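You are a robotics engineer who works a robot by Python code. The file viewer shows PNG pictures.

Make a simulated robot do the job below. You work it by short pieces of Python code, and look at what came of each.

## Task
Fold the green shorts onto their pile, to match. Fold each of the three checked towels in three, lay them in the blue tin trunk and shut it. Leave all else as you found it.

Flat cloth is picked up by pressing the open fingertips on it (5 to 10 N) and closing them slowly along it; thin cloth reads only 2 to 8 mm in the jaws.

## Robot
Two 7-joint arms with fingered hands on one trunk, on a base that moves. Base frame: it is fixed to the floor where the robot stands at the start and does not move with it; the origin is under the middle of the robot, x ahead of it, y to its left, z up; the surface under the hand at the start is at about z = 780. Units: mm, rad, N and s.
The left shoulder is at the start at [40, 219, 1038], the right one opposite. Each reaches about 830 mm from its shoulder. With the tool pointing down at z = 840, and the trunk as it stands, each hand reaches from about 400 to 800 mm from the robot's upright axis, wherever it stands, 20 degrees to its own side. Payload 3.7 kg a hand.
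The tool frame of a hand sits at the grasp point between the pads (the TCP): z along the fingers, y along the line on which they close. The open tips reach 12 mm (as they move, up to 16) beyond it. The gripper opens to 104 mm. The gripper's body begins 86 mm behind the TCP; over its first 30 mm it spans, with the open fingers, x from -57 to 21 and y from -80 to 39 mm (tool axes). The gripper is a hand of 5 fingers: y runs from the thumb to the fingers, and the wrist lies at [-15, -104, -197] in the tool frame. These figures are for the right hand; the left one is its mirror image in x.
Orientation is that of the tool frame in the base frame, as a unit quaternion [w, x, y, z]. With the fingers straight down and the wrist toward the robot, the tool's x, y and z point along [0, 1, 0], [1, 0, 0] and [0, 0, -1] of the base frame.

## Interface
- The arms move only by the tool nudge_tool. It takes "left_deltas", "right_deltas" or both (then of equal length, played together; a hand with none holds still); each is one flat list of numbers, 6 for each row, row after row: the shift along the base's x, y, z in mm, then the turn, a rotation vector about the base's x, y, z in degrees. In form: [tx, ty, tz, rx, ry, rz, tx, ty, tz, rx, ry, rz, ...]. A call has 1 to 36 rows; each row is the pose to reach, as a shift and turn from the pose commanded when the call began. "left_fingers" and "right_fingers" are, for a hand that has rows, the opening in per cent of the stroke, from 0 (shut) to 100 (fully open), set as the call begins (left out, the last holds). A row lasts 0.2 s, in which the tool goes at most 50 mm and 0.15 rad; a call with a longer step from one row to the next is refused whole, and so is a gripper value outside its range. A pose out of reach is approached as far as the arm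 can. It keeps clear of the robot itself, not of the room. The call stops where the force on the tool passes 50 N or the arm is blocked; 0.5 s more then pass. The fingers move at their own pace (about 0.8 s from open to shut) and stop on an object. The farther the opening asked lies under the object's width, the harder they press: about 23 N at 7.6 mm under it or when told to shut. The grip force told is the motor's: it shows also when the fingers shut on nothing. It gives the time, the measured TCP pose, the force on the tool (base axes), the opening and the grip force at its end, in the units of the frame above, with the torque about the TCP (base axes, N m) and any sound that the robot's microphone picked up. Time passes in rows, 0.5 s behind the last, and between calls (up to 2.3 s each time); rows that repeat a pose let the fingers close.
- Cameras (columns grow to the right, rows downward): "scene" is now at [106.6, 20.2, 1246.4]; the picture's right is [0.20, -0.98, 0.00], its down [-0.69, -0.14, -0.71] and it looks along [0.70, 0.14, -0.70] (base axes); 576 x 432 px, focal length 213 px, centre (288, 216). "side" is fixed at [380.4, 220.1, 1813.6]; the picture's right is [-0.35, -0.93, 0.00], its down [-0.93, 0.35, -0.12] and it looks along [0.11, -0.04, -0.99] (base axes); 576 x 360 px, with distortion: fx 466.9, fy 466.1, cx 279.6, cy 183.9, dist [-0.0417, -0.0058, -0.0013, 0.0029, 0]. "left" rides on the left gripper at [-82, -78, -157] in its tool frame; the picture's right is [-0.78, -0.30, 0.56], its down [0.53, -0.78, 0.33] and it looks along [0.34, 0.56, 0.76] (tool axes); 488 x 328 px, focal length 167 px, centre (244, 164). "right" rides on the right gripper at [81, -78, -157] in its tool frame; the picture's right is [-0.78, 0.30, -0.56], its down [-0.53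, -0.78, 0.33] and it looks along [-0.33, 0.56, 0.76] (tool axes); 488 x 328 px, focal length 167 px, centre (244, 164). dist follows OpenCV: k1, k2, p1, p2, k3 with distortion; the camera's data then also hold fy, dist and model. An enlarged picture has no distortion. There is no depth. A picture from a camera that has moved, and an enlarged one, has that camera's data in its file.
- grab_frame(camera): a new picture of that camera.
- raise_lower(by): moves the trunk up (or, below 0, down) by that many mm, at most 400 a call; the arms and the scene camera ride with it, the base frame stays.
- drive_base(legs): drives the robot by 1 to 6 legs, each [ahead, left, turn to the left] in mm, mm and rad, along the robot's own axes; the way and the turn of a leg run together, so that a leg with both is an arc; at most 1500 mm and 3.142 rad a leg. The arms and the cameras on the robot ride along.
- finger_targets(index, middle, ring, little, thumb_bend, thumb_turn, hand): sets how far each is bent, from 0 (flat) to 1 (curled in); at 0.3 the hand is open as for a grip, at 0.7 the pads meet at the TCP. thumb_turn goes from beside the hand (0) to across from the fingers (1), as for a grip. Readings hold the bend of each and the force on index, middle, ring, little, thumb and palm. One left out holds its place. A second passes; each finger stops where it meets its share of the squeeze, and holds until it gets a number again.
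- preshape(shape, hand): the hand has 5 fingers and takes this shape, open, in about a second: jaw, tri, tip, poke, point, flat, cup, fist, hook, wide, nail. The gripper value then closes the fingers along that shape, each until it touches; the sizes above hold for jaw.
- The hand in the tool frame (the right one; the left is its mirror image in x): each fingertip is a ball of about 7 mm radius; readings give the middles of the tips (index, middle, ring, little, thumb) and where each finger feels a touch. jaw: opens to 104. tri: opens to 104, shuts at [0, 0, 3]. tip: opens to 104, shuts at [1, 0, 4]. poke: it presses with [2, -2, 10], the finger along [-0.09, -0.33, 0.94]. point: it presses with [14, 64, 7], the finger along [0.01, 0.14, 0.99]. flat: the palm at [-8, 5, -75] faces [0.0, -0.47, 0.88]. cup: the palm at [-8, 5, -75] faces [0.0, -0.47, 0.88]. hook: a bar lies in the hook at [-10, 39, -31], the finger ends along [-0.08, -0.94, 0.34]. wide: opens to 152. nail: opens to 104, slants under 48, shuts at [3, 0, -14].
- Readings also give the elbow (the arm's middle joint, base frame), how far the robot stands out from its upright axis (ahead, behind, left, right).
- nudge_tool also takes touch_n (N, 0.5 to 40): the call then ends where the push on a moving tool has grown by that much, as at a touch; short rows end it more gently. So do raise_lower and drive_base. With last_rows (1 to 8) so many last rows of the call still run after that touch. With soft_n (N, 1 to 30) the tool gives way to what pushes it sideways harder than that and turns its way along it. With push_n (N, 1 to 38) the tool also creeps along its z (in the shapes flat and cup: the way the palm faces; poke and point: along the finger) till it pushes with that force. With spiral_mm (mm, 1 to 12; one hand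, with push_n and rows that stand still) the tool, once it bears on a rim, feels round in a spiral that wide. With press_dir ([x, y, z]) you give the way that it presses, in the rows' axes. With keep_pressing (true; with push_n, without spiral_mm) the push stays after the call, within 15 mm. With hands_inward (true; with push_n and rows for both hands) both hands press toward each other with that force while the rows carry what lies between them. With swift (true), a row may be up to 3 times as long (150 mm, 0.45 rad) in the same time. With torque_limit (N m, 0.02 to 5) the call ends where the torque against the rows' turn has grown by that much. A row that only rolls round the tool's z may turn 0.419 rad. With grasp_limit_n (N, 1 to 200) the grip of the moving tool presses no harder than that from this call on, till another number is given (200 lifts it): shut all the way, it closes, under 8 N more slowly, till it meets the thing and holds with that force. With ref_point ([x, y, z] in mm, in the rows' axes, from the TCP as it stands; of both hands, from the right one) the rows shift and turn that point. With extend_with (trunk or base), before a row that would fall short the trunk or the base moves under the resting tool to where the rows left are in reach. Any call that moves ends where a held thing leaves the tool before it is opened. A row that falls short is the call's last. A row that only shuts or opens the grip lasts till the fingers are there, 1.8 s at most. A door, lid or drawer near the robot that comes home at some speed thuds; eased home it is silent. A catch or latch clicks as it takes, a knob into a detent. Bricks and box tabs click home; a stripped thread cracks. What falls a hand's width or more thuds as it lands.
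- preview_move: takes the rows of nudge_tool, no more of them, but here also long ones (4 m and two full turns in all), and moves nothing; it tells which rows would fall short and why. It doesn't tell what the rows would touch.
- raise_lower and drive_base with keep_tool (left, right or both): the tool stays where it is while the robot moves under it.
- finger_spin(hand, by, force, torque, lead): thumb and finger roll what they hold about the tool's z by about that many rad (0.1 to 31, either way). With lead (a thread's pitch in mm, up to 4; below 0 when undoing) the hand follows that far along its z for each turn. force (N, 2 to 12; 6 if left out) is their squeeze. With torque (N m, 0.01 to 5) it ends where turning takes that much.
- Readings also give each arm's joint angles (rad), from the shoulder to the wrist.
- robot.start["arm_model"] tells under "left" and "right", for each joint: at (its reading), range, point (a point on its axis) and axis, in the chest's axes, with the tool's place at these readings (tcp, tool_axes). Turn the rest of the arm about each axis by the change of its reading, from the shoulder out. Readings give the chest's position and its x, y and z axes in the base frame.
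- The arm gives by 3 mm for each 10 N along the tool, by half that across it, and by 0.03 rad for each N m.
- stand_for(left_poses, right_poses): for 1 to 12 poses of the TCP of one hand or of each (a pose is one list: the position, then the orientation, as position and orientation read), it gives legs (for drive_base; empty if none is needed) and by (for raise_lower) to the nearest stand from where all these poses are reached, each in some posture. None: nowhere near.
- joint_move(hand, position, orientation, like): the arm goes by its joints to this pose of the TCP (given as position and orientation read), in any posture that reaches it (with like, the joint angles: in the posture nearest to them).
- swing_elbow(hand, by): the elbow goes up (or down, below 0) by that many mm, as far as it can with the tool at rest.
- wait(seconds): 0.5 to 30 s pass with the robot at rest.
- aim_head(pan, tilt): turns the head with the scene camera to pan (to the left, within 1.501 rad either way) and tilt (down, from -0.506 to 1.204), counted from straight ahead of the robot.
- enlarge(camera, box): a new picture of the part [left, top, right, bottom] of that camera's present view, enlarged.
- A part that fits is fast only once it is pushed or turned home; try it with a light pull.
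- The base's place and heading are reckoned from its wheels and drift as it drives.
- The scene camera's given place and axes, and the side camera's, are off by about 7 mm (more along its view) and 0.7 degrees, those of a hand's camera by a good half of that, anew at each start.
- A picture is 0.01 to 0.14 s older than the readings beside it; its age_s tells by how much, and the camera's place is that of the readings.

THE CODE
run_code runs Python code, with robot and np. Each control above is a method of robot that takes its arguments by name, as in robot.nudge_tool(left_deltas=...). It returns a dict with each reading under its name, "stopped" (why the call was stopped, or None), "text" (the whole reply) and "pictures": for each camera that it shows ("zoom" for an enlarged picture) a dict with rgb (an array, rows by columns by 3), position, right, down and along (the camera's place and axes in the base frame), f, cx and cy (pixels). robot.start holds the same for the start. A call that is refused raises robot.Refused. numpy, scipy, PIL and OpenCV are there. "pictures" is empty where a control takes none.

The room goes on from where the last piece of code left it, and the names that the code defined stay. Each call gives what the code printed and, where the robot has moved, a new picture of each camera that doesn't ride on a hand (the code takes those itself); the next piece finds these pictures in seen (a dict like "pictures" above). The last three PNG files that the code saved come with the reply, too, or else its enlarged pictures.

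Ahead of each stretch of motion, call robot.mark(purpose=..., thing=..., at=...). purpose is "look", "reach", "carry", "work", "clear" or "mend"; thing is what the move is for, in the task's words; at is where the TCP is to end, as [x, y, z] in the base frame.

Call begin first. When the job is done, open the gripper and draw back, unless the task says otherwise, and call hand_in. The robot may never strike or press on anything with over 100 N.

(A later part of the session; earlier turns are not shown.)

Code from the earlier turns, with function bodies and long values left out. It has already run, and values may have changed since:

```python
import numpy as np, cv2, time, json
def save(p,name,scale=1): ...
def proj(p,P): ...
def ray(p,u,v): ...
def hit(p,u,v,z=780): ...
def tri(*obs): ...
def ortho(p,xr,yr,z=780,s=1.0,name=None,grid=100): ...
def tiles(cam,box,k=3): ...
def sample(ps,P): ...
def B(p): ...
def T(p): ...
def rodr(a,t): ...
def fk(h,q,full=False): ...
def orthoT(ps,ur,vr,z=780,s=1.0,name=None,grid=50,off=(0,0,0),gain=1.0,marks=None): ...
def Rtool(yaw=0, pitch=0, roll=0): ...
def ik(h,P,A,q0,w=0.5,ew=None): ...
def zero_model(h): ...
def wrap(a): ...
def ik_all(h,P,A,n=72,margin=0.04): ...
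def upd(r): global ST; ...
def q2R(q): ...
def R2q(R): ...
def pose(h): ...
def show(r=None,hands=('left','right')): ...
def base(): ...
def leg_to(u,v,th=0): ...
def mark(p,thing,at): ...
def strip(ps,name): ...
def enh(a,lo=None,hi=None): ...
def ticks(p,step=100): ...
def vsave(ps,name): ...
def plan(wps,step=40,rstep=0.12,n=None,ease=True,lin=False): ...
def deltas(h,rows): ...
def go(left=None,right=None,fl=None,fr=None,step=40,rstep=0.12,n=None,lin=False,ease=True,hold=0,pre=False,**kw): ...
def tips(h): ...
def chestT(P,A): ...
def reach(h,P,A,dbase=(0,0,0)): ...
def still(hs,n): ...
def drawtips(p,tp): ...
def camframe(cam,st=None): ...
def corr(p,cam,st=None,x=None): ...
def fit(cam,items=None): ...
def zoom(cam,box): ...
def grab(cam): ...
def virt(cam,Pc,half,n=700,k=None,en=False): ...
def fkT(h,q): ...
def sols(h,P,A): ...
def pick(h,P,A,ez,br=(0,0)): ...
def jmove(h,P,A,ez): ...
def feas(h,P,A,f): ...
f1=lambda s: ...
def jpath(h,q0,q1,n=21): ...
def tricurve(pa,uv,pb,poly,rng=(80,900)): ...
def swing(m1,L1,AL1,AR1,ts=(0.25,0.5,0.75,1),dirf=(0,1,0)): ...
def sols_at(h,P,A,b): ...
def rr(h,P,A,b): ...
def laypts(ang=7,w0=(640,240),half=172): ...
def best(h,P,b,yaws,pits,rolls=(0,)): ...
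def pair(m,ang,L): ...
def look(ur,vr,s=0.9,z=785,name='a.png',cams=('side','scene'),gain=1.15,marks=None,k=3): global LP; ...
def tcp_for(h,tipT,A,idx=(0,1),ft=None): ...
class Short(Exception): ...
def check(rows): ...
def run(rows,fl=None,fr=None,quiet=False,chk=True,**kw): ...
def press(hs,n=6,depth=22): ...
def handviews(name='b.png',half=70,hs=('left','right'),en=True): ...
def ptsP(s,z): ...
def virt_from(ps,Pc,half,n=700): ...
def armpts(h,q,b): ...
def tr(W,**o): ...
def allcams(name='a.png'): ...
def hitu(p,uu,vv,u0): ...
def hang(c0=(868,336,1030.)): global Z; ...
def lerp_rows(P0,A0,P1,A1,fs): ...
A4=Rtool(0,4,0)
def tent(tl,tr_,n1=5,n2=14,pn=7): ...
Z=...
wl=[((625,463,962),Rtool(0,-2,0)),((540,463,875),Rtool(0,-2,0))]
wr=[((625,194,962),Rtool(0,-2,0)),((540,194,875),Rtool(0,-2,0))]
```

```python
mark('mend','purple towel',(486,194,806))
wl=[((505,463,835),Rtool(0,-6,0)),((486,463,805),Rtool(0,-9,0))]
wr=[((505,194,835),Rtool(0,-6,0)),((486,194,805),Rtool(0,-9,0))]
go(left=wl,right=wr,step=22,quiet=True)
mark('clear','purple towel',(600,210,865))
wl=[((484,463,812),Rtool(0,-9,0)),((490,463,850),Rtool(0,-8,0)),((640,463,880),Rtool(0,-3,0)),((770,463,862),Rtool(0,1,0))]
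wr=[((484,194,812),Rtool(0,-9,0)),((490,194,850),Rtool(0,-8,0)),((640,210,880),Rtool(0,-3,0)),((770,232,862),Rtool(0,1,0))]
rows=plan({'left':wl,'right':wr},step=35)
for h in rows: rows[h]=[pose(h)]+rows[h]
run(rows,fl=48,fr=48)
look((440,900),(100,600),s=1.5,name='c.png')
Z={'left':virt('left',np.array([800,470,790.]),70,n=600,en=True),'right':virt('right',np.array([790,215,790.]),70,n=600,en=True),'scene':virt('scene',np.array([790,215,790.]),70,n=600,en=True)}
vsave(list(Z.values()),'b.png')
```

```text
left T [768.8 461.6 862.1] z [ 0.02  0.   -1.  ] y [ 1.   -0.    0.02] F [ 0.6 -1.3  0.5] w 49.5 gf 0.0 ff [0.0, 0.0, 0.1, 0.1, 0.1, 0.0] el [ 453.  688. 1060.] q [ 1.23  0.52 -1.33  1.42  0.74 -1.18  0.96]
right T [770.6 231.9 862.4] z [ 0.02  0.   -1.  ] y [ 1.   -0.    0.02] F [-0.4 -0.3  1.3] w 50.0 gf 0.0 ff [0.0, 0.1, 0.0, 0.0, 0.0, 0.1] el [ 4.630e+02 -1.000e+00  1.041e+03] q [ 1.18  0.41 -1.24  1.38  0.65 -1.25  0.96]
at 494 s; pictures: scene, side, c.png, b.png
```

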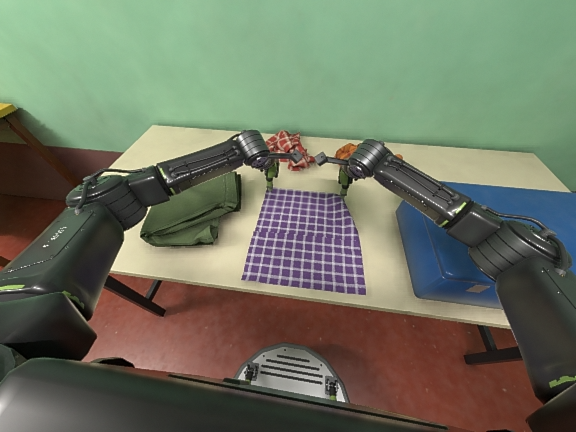

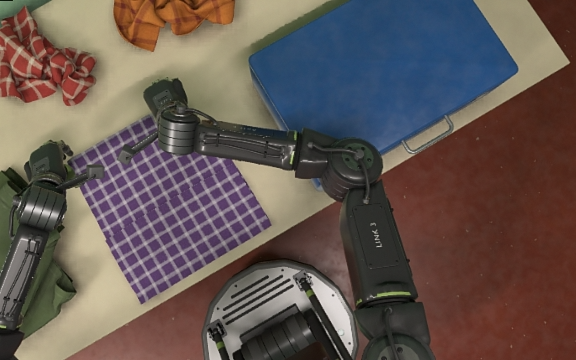

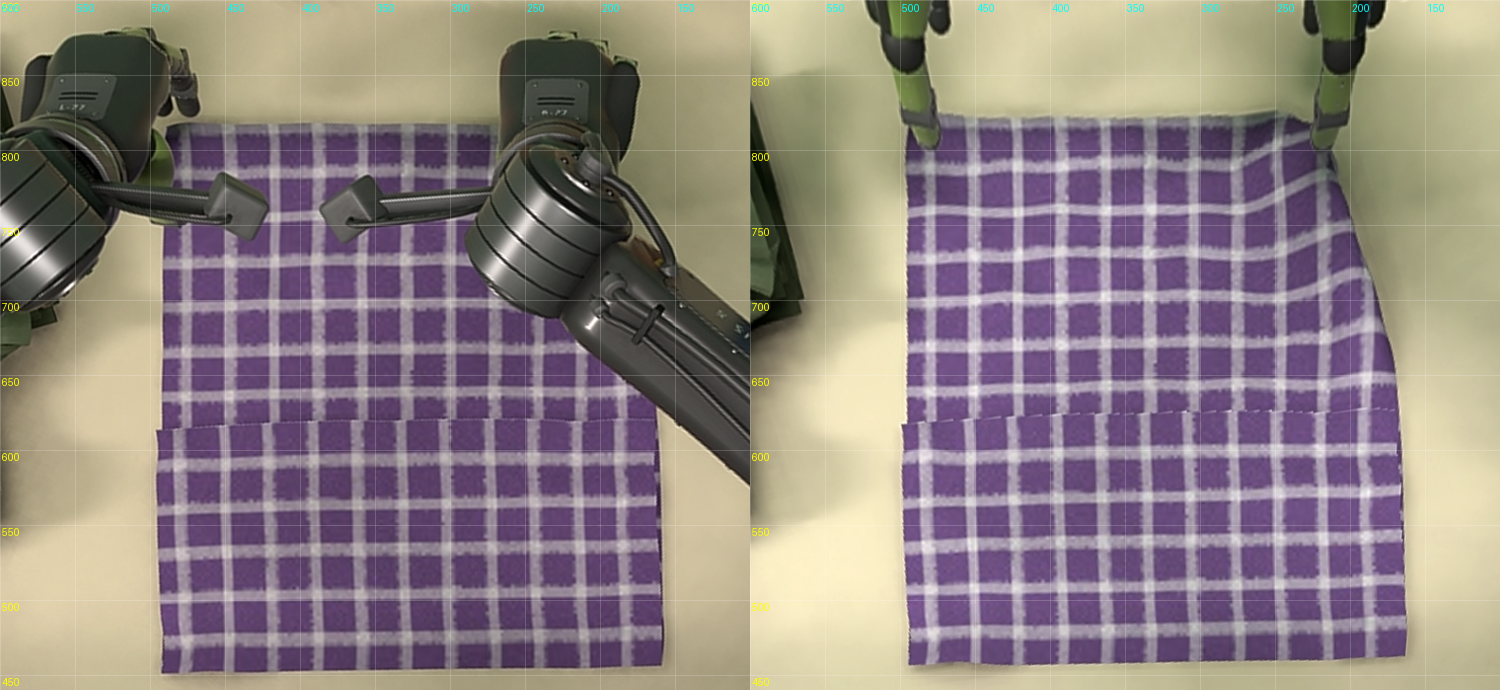

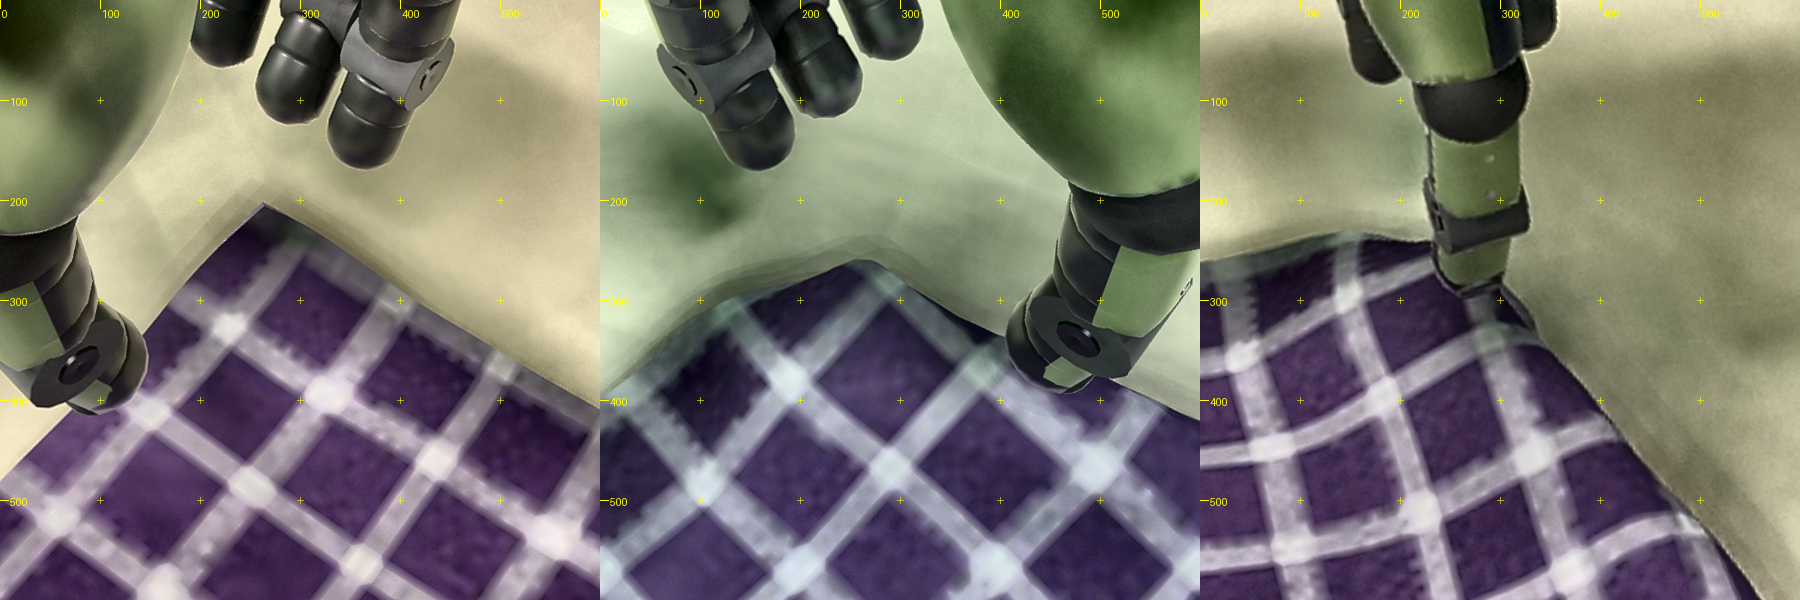

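```python
VL=Z['left'];VR=Z['right']
for uv in [(265,205),(400,283),(590,398),(145,333),(5,470)]: print('L',T(hit(VL,*uv,785)).round())
for uv in [(5,390),(115,300)]: print('R',T(hit(VR,*uv,785)).round())
mark('reach','far hem of the purple towel',(783,270,793))
ALp=Rtool(-4,1,0);ARp=Rtool(8,1,0)
go(left=[((784,469,810),ALp)],right=[((781,262,835),Rtool(6,1,0)),((783,270,810),ARp)][1:],fl=46,fr=46,step=30,quiet=True)
print(tips('left').round(),tips('right').round())
tent((np.array([784,469,802.]),ALp),(np.array([783,270,802.]),ARp),n1=5,n2=13,pn=8)
handviews(name='b.png',half=60)
```

```text
L [820. 496. 785.]
L [821. 456. 785.]
L [821. 404. 785.]
L [773. 495. 785.]
L [729. 497. 785.]
R [823. 277. 785.]
R [823. 244. 785.]
[[815. 464. 805.]
 [816. 480. 804.]
 [818. 497. 809.]
 [820. 512. 821.]
 [752. 474. 804.]] [[812. 280. 805.]
 [814. 264. 805.]
 [817. 248. 808.]
 [821. 232. 823.]
 [751. 266. 806.]]
{'left': array([786.6, 468.9, 792. ]), 'right': array([782.9, 269.7, 792.6])}
left T [787.  469.1 792. ] z [ 0.02 -0.   -1.  ] y [ 1.   -0.07  0.02] F [0.1 0.7 6.5] w 0.3 gf 22.8 ff [0.0, 0.0, 0.0, 0.0, 0.1, 0.1] el [ 450.  675. 1032.] q [ 1.15  0.47 -1.38  1.23  0.73 -0.95  0.86]
right T [784.1 270.3 790. ] z [ 0.03 -0.   -1.  ] y [0.99 0.15 0.03] F [ 0.4 -0.6  8. ] w 2.2 gf 23.3 ff [0.0, 0.0, 0.1, 0.0, 0.0, 0.0] el [ 462.   43. 1012.] q [ 1.1   0.27 -1.28  1.13  0.62 -1.01  0.82]
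at 500 s; pictures: scene, side, b.png
```

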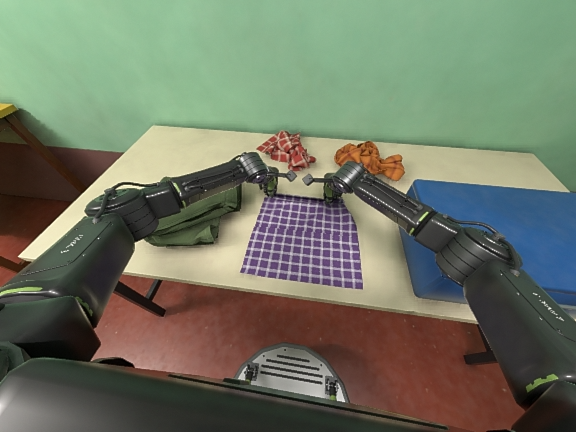

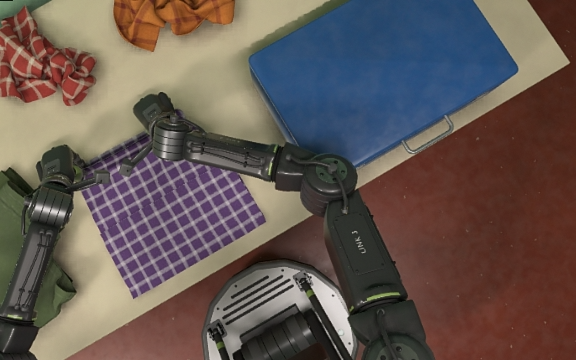

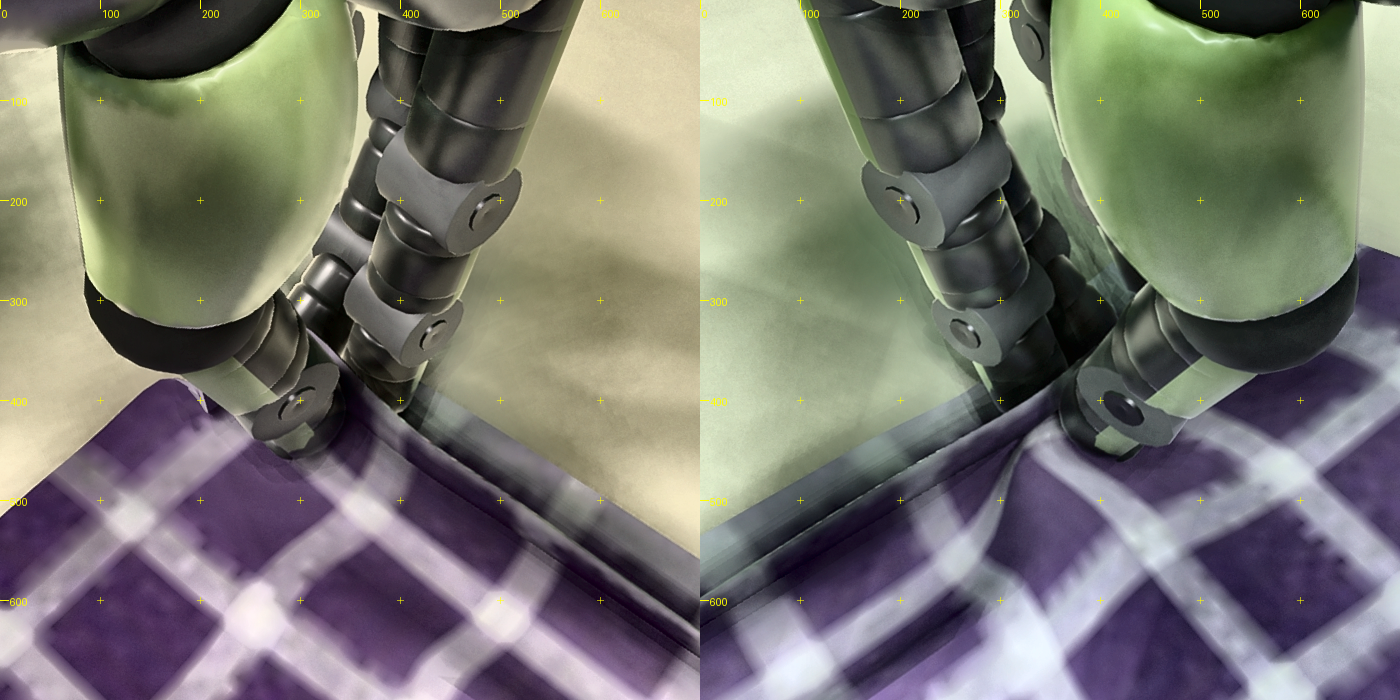

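```python
mark('work','purple towel',(750,268,885))
go(left=[((757,466,872),ALp)],right=[((750,270,885),ARp)],step=22)
Z={c:virt(c,np.array([750,205,840.]),100,n=600,en=True) for c in ['scene','side','right']}
vsave(list(Z.values()),'b.png')
```

```text
left T [756.1 465.7 867.7] z [ 0.01 -0.   -1.  ] y [ 1.   -0.07  0.01] F [-0.  -0.1 -0.9] w 0.3 gf 22.8 ff [0.0, 0.0, 0.1, 0.1, 0.0, 0.0] el [ 447.  701. 1060.] q [ 1.23  0.57 -1.32  1.5   0.77 -1.16  0.91]
right T [748.9 270.  880.7] z [ 0.01  0.01 -1.  ] y [0.99 0.13 0.01] F [ 0.5 -0.7 -0.7] w 0.6 gf 23.3 ff [0.0, 0.0, 0.0, 0.0, 0.0, 0.0] el [ 466.    7. 1042.] q [ 1.18  0.38 -1.22  1.46  0.69 -1.28  0.89]
at 503 s; pictures: scene, side, b.png
```

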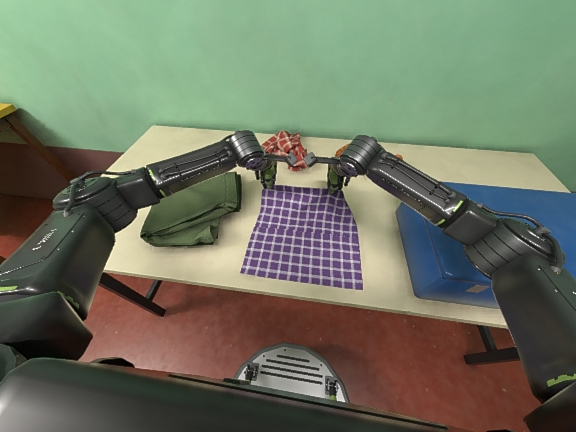

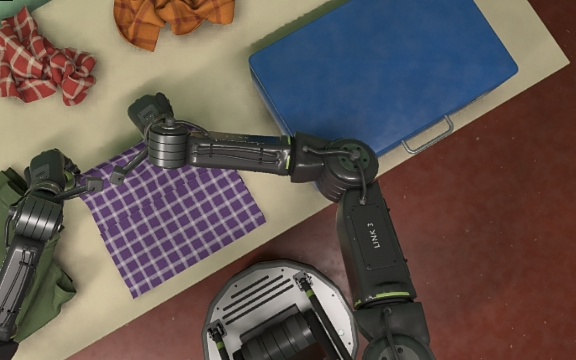

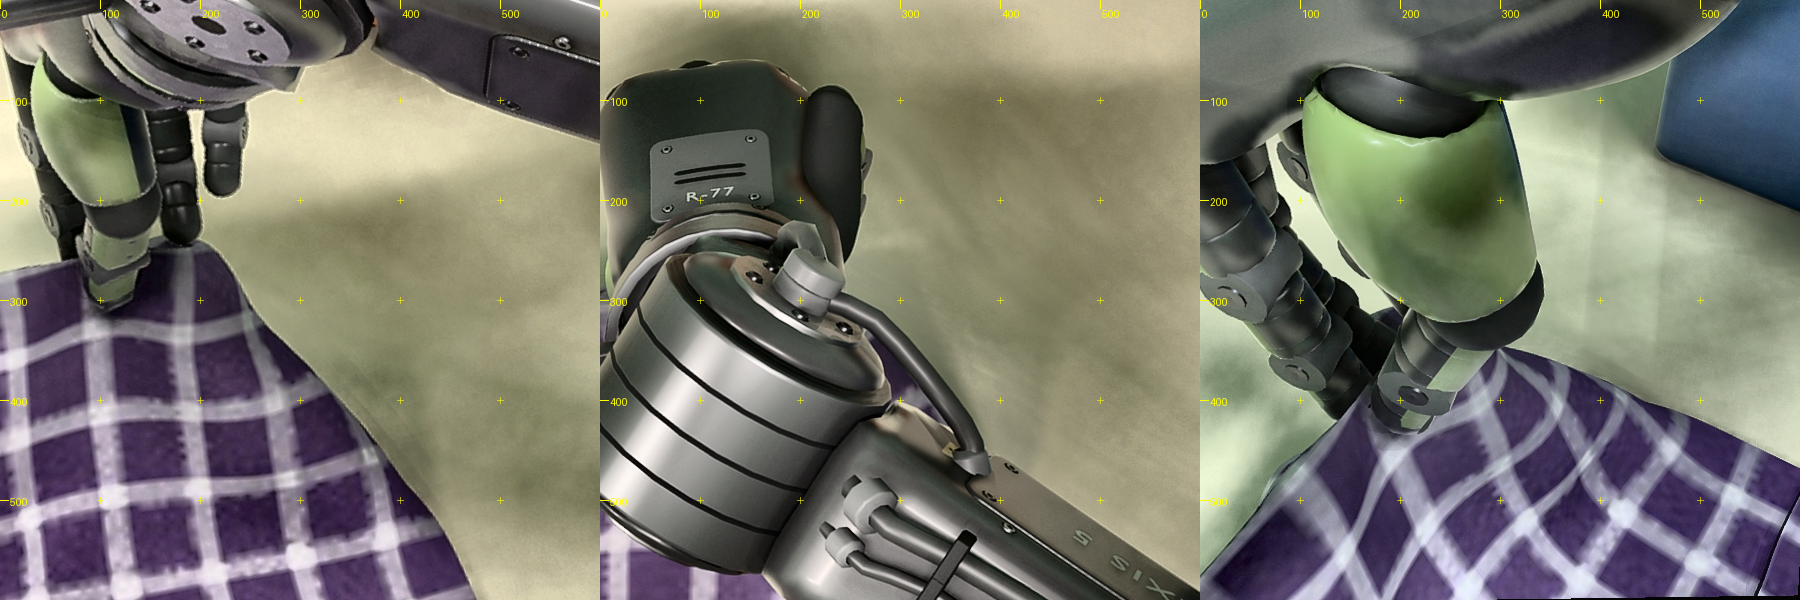

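```python
look((440,800),(100,560),s=1.8,name='c.png')
```

```text
at 503 s; pictures: c.png
```

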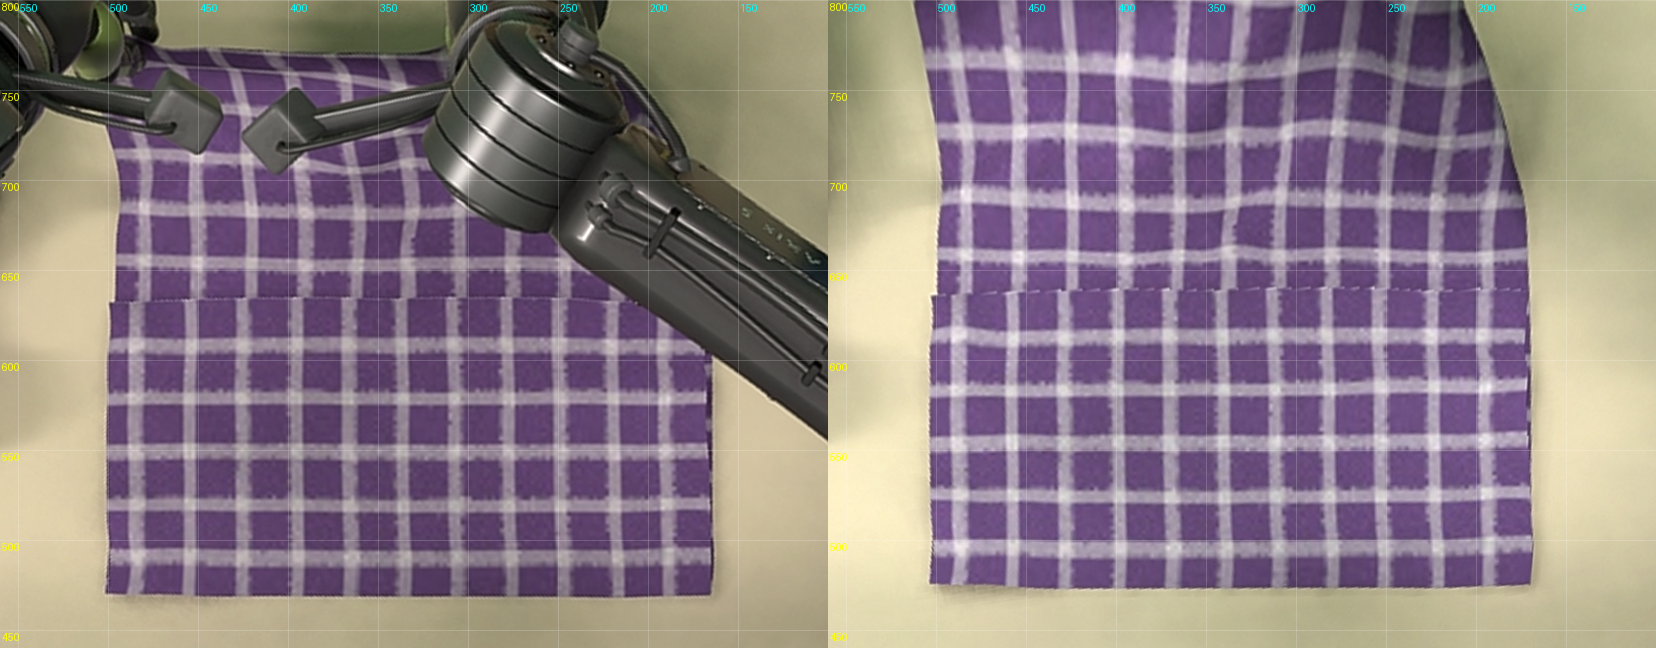

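```python
mark('work','purple towel',(530,275,815))
def arc(v,yaw): return [((700,v,908),Rtool(yaw,0,0)),((645,v,918),Rtool(yaw,0,0)),((585,v,893),Rtool(yaw,3,0)),((545,v,850),Rtool(yaw,7,0)),((530,v,815),Rtool(yaw,10,0))]
go(left=arc(473,-3),right=arc(276,6),step=25)
look((440,720),(100,560),s=1.8,name='c.png')
Z={c:virt(c,np.array([560,235,800.]),100,n=600,en=True) for c in ['side','right']};Z['left']=virt('left',np.array([545,440,800.]),80,n=600,en=True)
vsave(list(Z.values()),'b.png')
```

```text
left T [529.1 473.5 813.5] z [ 0.17 -0.01 -0.99] y [ 0.98 -0.05  0.17] F [ 0.1 -0.3  0.1] w 0.3 gf 22.9 ff [0.0, 0.0, 0.0, 0.1, 0.1, 0.0] el [ 347.  785. 1015.] q [ 0.88  0.91 -1.53  2.38  0.1  -1.43  1.51]
right T [529.  276.2 816.1] z [ 0.17  0.02 -0.98] y [0.98 0.1  0.17] F [-0.3  0.7  0.5] w 0.5 gf 22.7 ff [0.0, 0.1, 0.0, 0.0, 0.0, 0.0] el [396. -46. 970.] q [ 0.87  0.57 -1.51  2.26  0.09 -1.62  1.46]
at 507 s; pictures: scene, side, c.png, b.png
```

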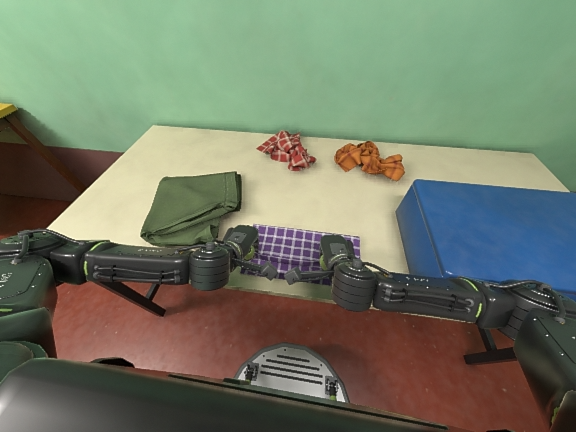

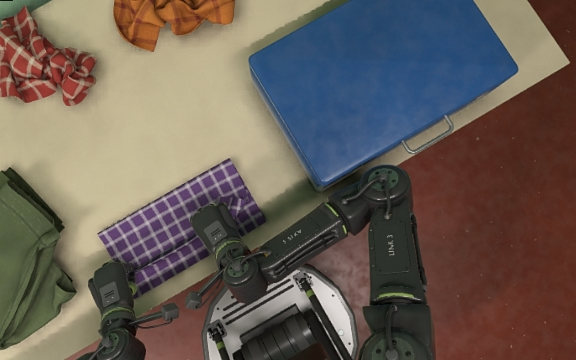

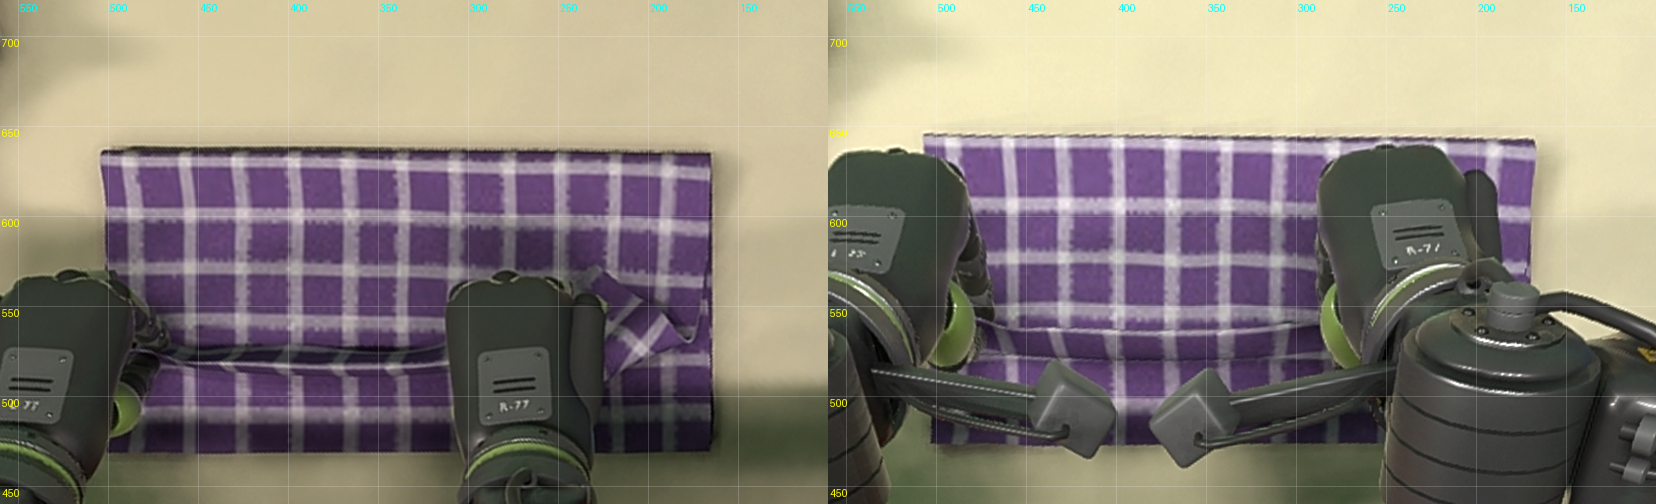

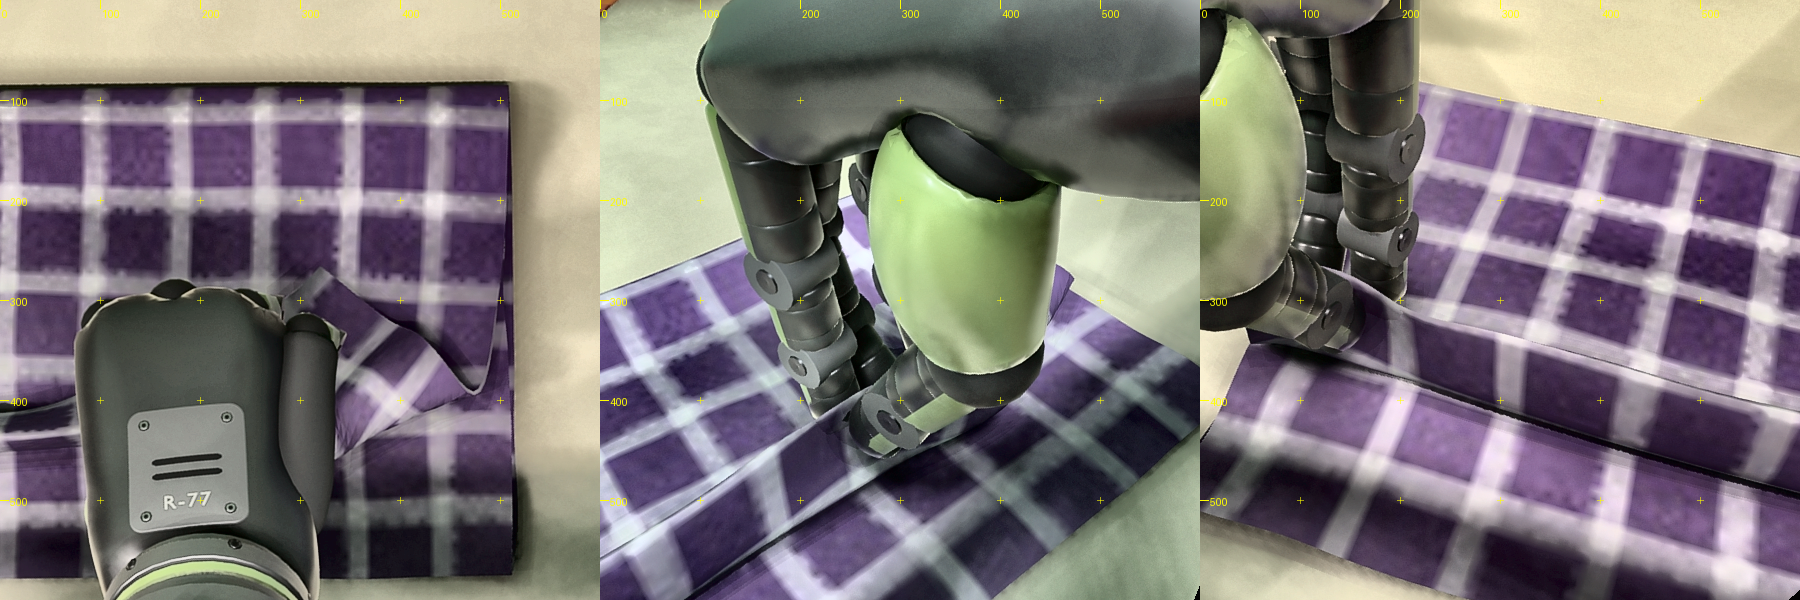

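```python
mark('clear','purple towel',(490,262,880))
def rel(v,dv,yaw): return [(np.array([524,v,815.]),Rtool(yaw,8,0)),(np.array([505,v+dv*.3,815.]),Rtool(yaw,3,0)),(np.array([484,v+dv*.6,815.]),Rtool(yaw,-3,0)),(np.array([468,v+dv*.9,818.]),Rtool(yaw,-8,0)),(np.array([464,v+dv,835.]),Rtool(yaw,-10,0)),(np.array([474,v+dv,865.]),Rtool(yaw,-10,0)),(np.array([484,v+dv,882.]),Rtool(yaw,-10,0))]
run({'left':rel(473,4,-3),'right':rel(276,-30,6)},fl=22,fr=22)
look((420,720),(100,560),s=1.8,name='c.png')
Z={'right':virt('right',np.array([500,230,800.]),100,n=800,en=True),'left':virt('left',np.array([500,440,800.]),100,n=800,en=True)}
vsave([Z['left'],Z['right']],'b.png')
```

```text
left T [483.4 477.7 884.7] z [-0.17  0.01 -0.99] y [ 0.98 -0.05 -0.17] F [-0.7 -0.3  0.4] w 22.2 gf 0.0 ff [0.0, 0.1, 0.0, 0.0, 0.0, 0.0] el [ 376.  783. 1063.] q [ 1.12  0.91 -1.32  2.47  0.83 -1.64  1.4 ]
right T [486.1 245.8 882.9] z [-0.17 -0.02 -0.99] y [ 0.98  0.1  -0.17] F [0.2 0.2 0. ] w 23.7 gf 0.0 ff [0.1, 0.0, 0.0, 0.0, 0.1, 0.0] el [ 422.  -57. 1015.] q [ 1.03  0.61 -1.25  2.38  0.76 -1.83  1.4 ]
at 509 s; pictures: scene, side, c.png, b.png
```

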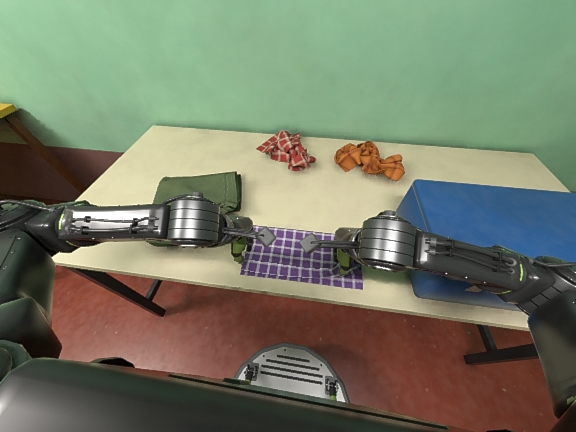

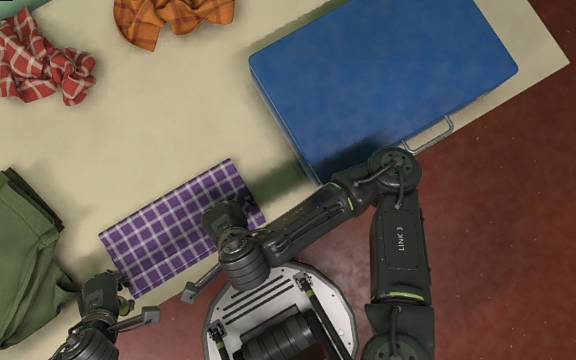

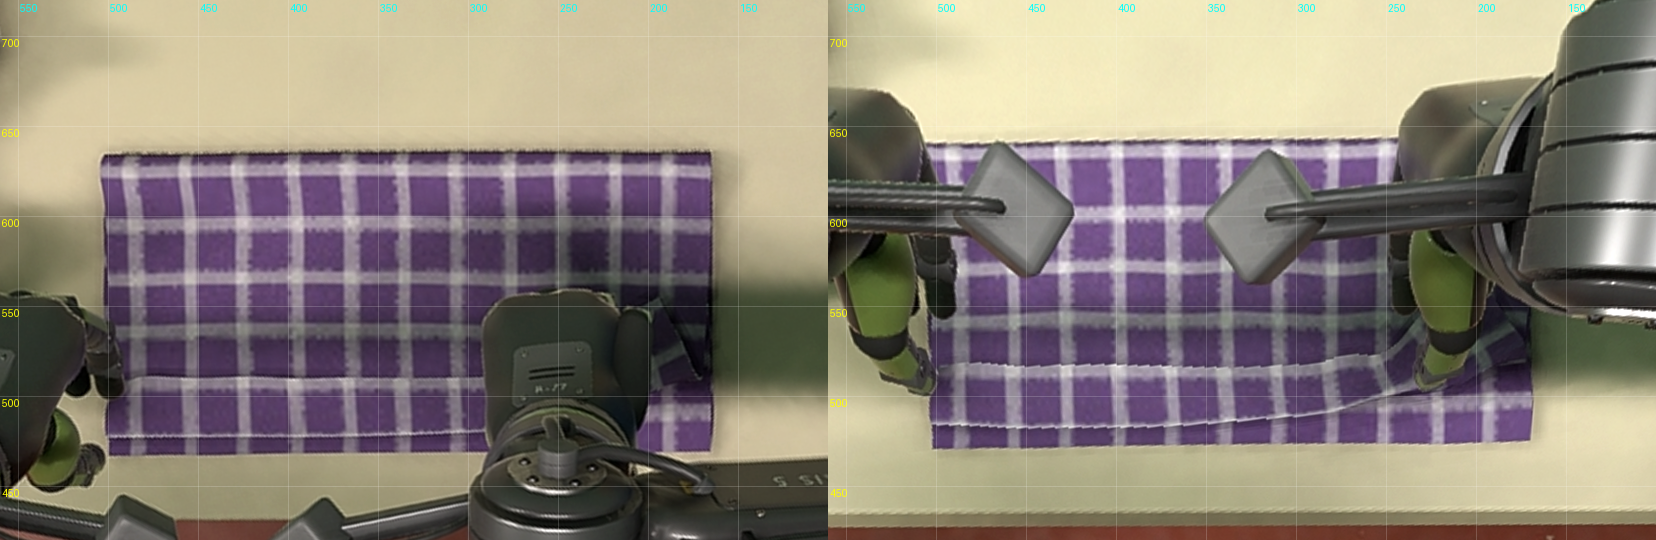

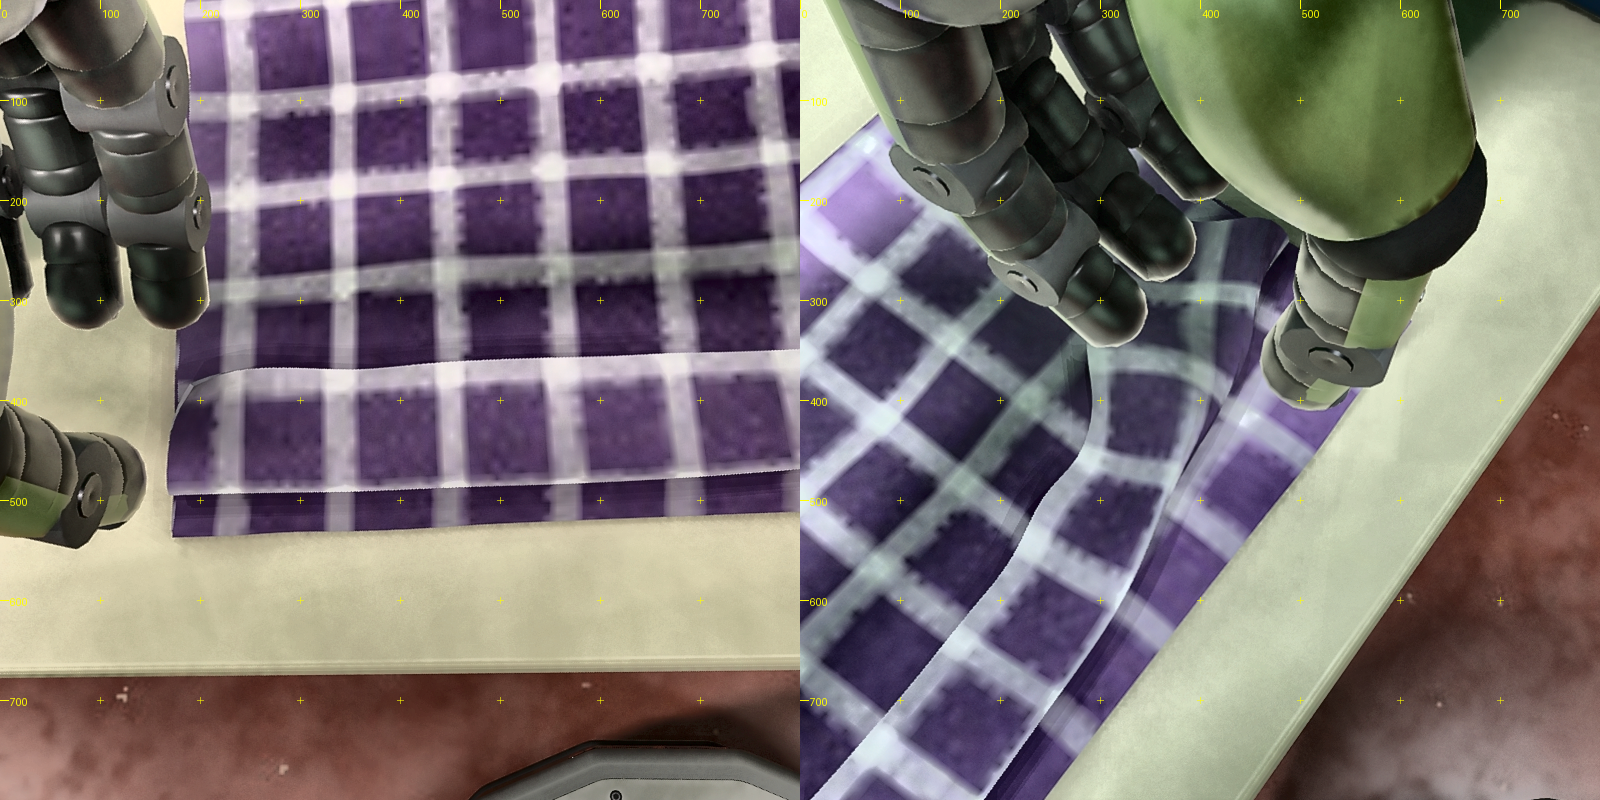

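```python
HINGE=np.array([762,0,915.]);BAR=np.array([435,-187,928.])
def barpos(th,bar=None,hinge=None):
    bar=BAR if bar is None else bar;hinge=HINGE if hinge is None else hinge
    d=bar-hinge;c,s=np.cos(np.radians(th)),np.sin(np.radians(th))
    return np.array([hinge[0]+d[0]*c+d[2]*s,bar[1],hinge[2]-d[0]*s+d[2]*c])
for b in [(25,130,0,1149),(25,60,0,1149),(60,130,-15,1149)]:
    print(b)
    for th in (0,20,45,70,100,110):
        P=barpos(th);s=f'{th} {P.round()} '
        for p in (10,25,40,55):
            so=sols_at('right',P,Rtool(0,p,0),b)
            s+=f'| {p}: {so if not isinstance(so,list) else len(so)} '
        print(s)
```

```text
(25, 130, 0, 1149)
0 [ 435. -187.  928.] | 10: 10 | 25: 0 | 40: 0 | 55: 7 
20 [ 459. -187. 1039.] | 10: 6 | 25: 0 | 40: 0 | 55: 0 
45 [ 540. -187. 1155.] | 10: 7 | 25: 8 | 40: 14 | 55: 13 
70 [ 662. -187. 1227.] | 10: 17 | 25: 17 | 40: 17 | 55: 15 
100 [ 832. -187. 1235.] | 10: 0 | 25: 0 | 40: 19 | 55: 27 
110 [ 886. -187. 1218.] | 10: 0 | 25: 0 | 40: 0 | 55: 0 
(25, 60, 0, 1149)
0 [ 435. -187.  928.] | 10: 0 | 25: 0 | 40: 0 | 55: 0 
20 [ 459. -187. 1039.] | 10: 6 | 25: 0 | 40: 0 | 55: 0 
45 [ 540. -187. 1155.] | 10: 7 | 25: 9 | 40: 13 | 55: 13 
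70 [ 662. -187. 1227.] | 10: 17 | 25: 16 | 40: 16 | 55: 16 
100 [ 832. -187. 1235.] | 10: 0 | 25: 0 | 40: 19 | 55: 21 
110 [ 886. -187. 1218.] | 10: 0 | 25: 0 | 40: 0 | 55: 23 
(60, 130, -15, 1149)
0 [ 435. -187.  928.] | 10: 13 | 25: 13 | 40: 12 | 55: 7 
20 [ 459. -187. 1039.] | 10: 9 | 25: 11 | 40: 0 | 55: 0 
45 [ 540. -187. 1155.] | 10: 9 | 25: 12 | 40: 14 | 55: 14 
70 [ 662. -187. 1227.] | 10: 18 | 25: 16 | 40: 16 | 55: 16 
100 [ 832. -187. 1235.] | 10: 0 | 25: 0 | 40: 0 | 55: 19 
110 [ 886. -187. 1218.] | 10: 0 | 25: 0 | 40: 0 | 55: 0
at 509 s; pictures: none, as the robot has not moved
```

```python
def rng(so): 
    if not so: return None
    q=np.array([s[0] for s in so]);e=np.array([s[1] for s in so]);return (len(so),int(e[:,2].min()),int(e[:,2].max()),round(q[:,1].max(),2))
for b,ths in [((-60,100,0,1149),(0,15,30,45,60,70)),((100,100,0,1149),(60,70,90,100,115))]:
    print(b)
    for th in ths:
        P=barpos(th);s=f'{th} {P.round()} '
        for p in (30,45,58):
            s+=f'| {p}: {rng(sols_at("right",P,Rtool(0,p,0),b))} '
        print(s)
b=(100,100,0,1149)
print(rng(sols_at('right',(625,197,795),Rtool(0,-3,0),b)),rng(sols_at('left',(625,470,795),Rtool(0,-3,0),b)))
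print(rng(sols_at('right',(625,197,1150),Rtool(0,10,0),b)),rng(sols_at('left',(625,470,1150),Rtool(0,10,0),b)))
Z={c:virt(c,np.array([450,-187,920.]),110,n=800,en=True) for c in ['scene','side']}
vsave(list(Z.values()),'c.png')
```

```text
(-60, 100, 0, 1149)
0 [ 435. -187.  928.] | 30: (14, 839, 1162, np.float64(1.33)) | 45: (12, 831, 1056, np.float64(1.28)) | 58: (6, 832, 861, np.float64(0.41)) 
15 [ 450. -187. 1012.] | 30: (14, 872, 1205, np.float64(1.33)) | 45: (14, 845, 1180, np.float64(1.38)) | 58: (10, 833, 987, np.float64(1.05)) 
30 [ 485. -187. 1090.] | 30: (14, 931, 1239, np.float64(1.24)) | 45: (14, 888, 1216, np.float64(1.31)) | 58: (14, 861, 1193, np.float64(1.33)) 
45 [ 540. -187. 1155.] | 30: (16, 998, 1301, np.float64(1.08)) | 45: (14, 949, 1243, np.float64(1.16)) | 58: (14, 911, 1220, np.float64(1.2)) 
60 [ 610. -187. 1205.] | 30: (17, 1066, 1337, np.float64(0.86)) | 45: (16, 1011, 1293, np.float64(0.97)) | 58: (16, 970, 1274, np.float64(1.02)) 
70 [ 662. -187. 1227.] | 30: (18, 1117, 1327, np.float64(0.69)) | 45: (18, 1055, 1319, np.float64(0.82)) | 58: (17, 1011, 1303, np.float64(0.88)) 
(100, 100, 0, 1149)
60 [ 610. -187. 1205.] | 30: (8, 1059, 1286, np.float64(1.22)) | 45: (13, 976, 1223, np.float64(1.33)) | 58: (13, 928, 1201, np.float64(1.39)) 
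70 [ 662. -187. 1227.] | 30: (13, 1054, 1329, np.float64(1.09)) | 45: (14, 1001, 1274, np.float64(1.2)) | 58: (14, 955, 1254, np.float64(1.26)) 
90 [ 775. -187. 1242.] | 30: (18, 1102, 1347, np.float64(0.81)) | 45: (16, 1044, 1307, np.float64(0.93)) | 58: (16, 1000, 1289, np.float64(0.99)) 
100 [ 832. -187. 1235.] | 30: (18, 1131, 1326, np.float64(0.65)) | 45: (18, 1067, 1318, np.float64(0.78)) | 58: (17, 1023, 1303, np.float64(0.85)) 
115 [ 912. -187. 1206.] | 30: None | 45: (22, 1116, 1281, np.float64(0.52)) | 58: (25, 1066, 1273, np.float64(0.6)) 
(13, 919, 1180, np.float64(-0.03)) (18, 875, 1173, np.float64(1.14))
(11, 1174, 1405, np.float64(0.0)) (7, 1082, 1263, np.float64(1.23))
at 509 s; pictures: c.png
```

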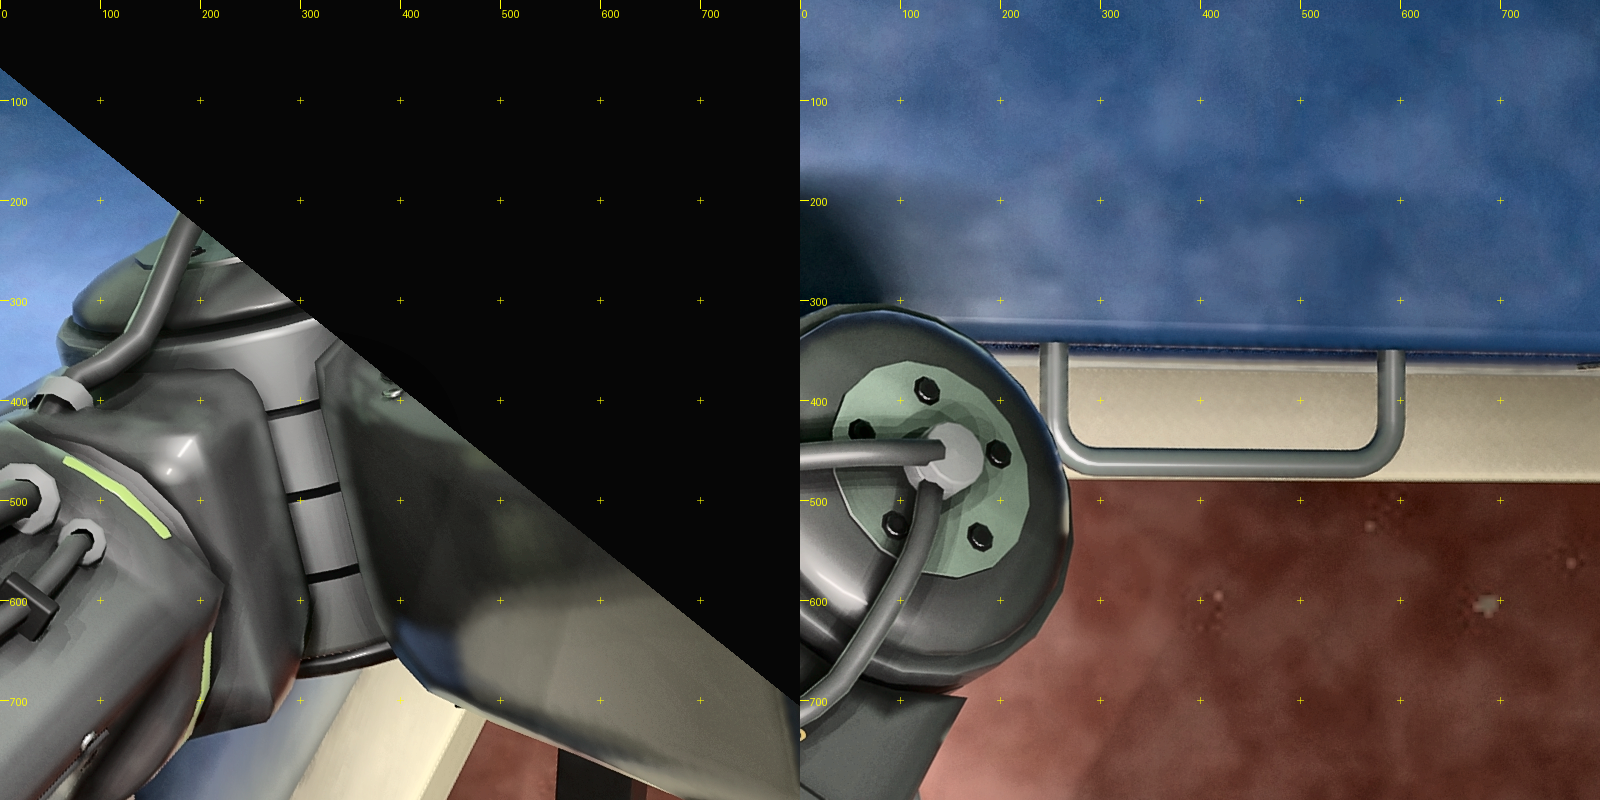

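```python
mark('reach','handle of the blue tin trunk',(440,-180,923))
upd(robot.drive_base(legs=[leg_to(-60,120,0)]));print(base());show()
upd(robot.aim_head(pan=-0.2,tilt=0.75))
AH=Rtool(0,45,0)
go(right=[((370,-100,950),Rtool(2,25,0)),((400,-180,963),AH)],fr=28,step=40,rstep=0.14)
Z={c:virt(c,np.array([440,-187,928.]),80,n=600,en=True) for c in ['scene','side','right']}
vsave([drawtips(p,tips('right')) for p in Z.values()],'c.png')
```

```text
(array([-61.9, 127.6]), 0.0, 1149.7)
left T [275.1 275.7 885.8] z [-0.16  0.01 -0.99] y [ 0.99 -0.05 -0.16] F [-0.5 -0.5  0.8] w 22.2 gf 0.0 ff [0.0, 0.1, 0.0, 0.0, 0.1, 0.0] el [ 167.  584. 1063.] q [ 1.11  0.91 -1.32  2.47  0.83 -1.64  1.4 ]
right T [278.9  42.9 883.1] z [-0.16 -0.02 -0.99] y [ 0.98  0.1  -0.17] F [-0.2 -0.9 -0.6] w 23.1 gf 0.1 ff [0.1, 0.0, 0.0, 0.0, 0.0, 0.0] el [ 215. -258. 1014.] q [ 1.03  0.6  -1.25  2.37  0.75 -1.83  1.4 ]
Traceback (most recent call last):
  File "code147", line 6, in <module>
    go(right=[((370,-100,950),Rtool(2,25,0)),((400,-180,963),AH)],fr=28,step=40,rstep=0.14)
    ~~^^^^^^^^^^^^^^^^^^^^^^^^^^^^^^^^^^^^^^^^^^^^^^^^^^^^^^^^^^^^^^^^^^^^^^^^^^^^^^^^^^^^^
  File "code14", line 51, in go
    return run(rows,fl,fr,**kw)
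  File "code57", line 9, in run
    if chk: check(rows)
            ~~~~~^^^^^^
  File "code57", line 6, in check
    if 'every row is in reach' not in t: raise Short(t)
                                         ^^^^^^^^^^^^^^
Short: right hand would fall short: row 5, 6, 7 (row 5: joint 4 at its end (1 is at the shoulder); short by 39.0 mm and 0.14 rad; another posture of the arm reaches the last pose; with extend_with the robot looks for a place from which the rows are in reach)
at 512 s; pictures: scene, side
```

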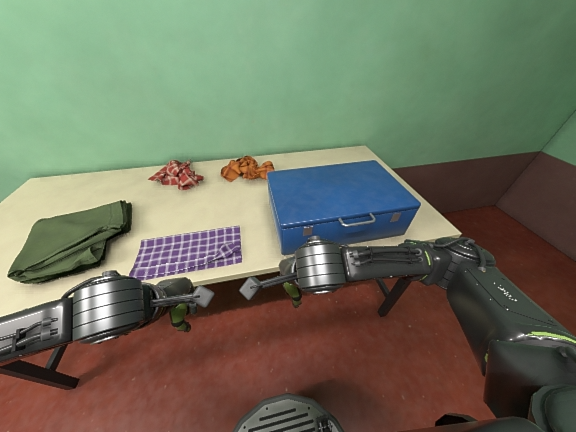

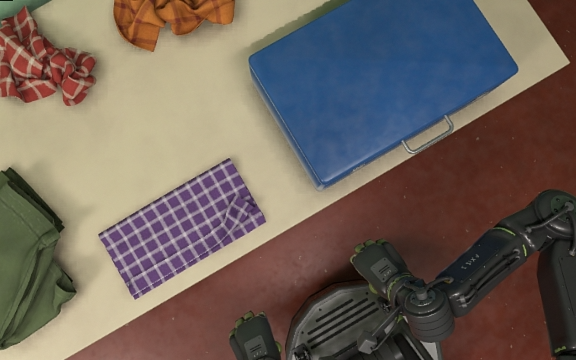

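```python
Z={c:virt(c,np.array([450,-187,920.]),90,n=800,en=True) for c in ['scene','side']}
vsave(list(Z.values()),'c.png')
look((430,700),(130,540),s=2,name='b.png')
```

```text
at 512 s; pictures: c.png, b.png
```

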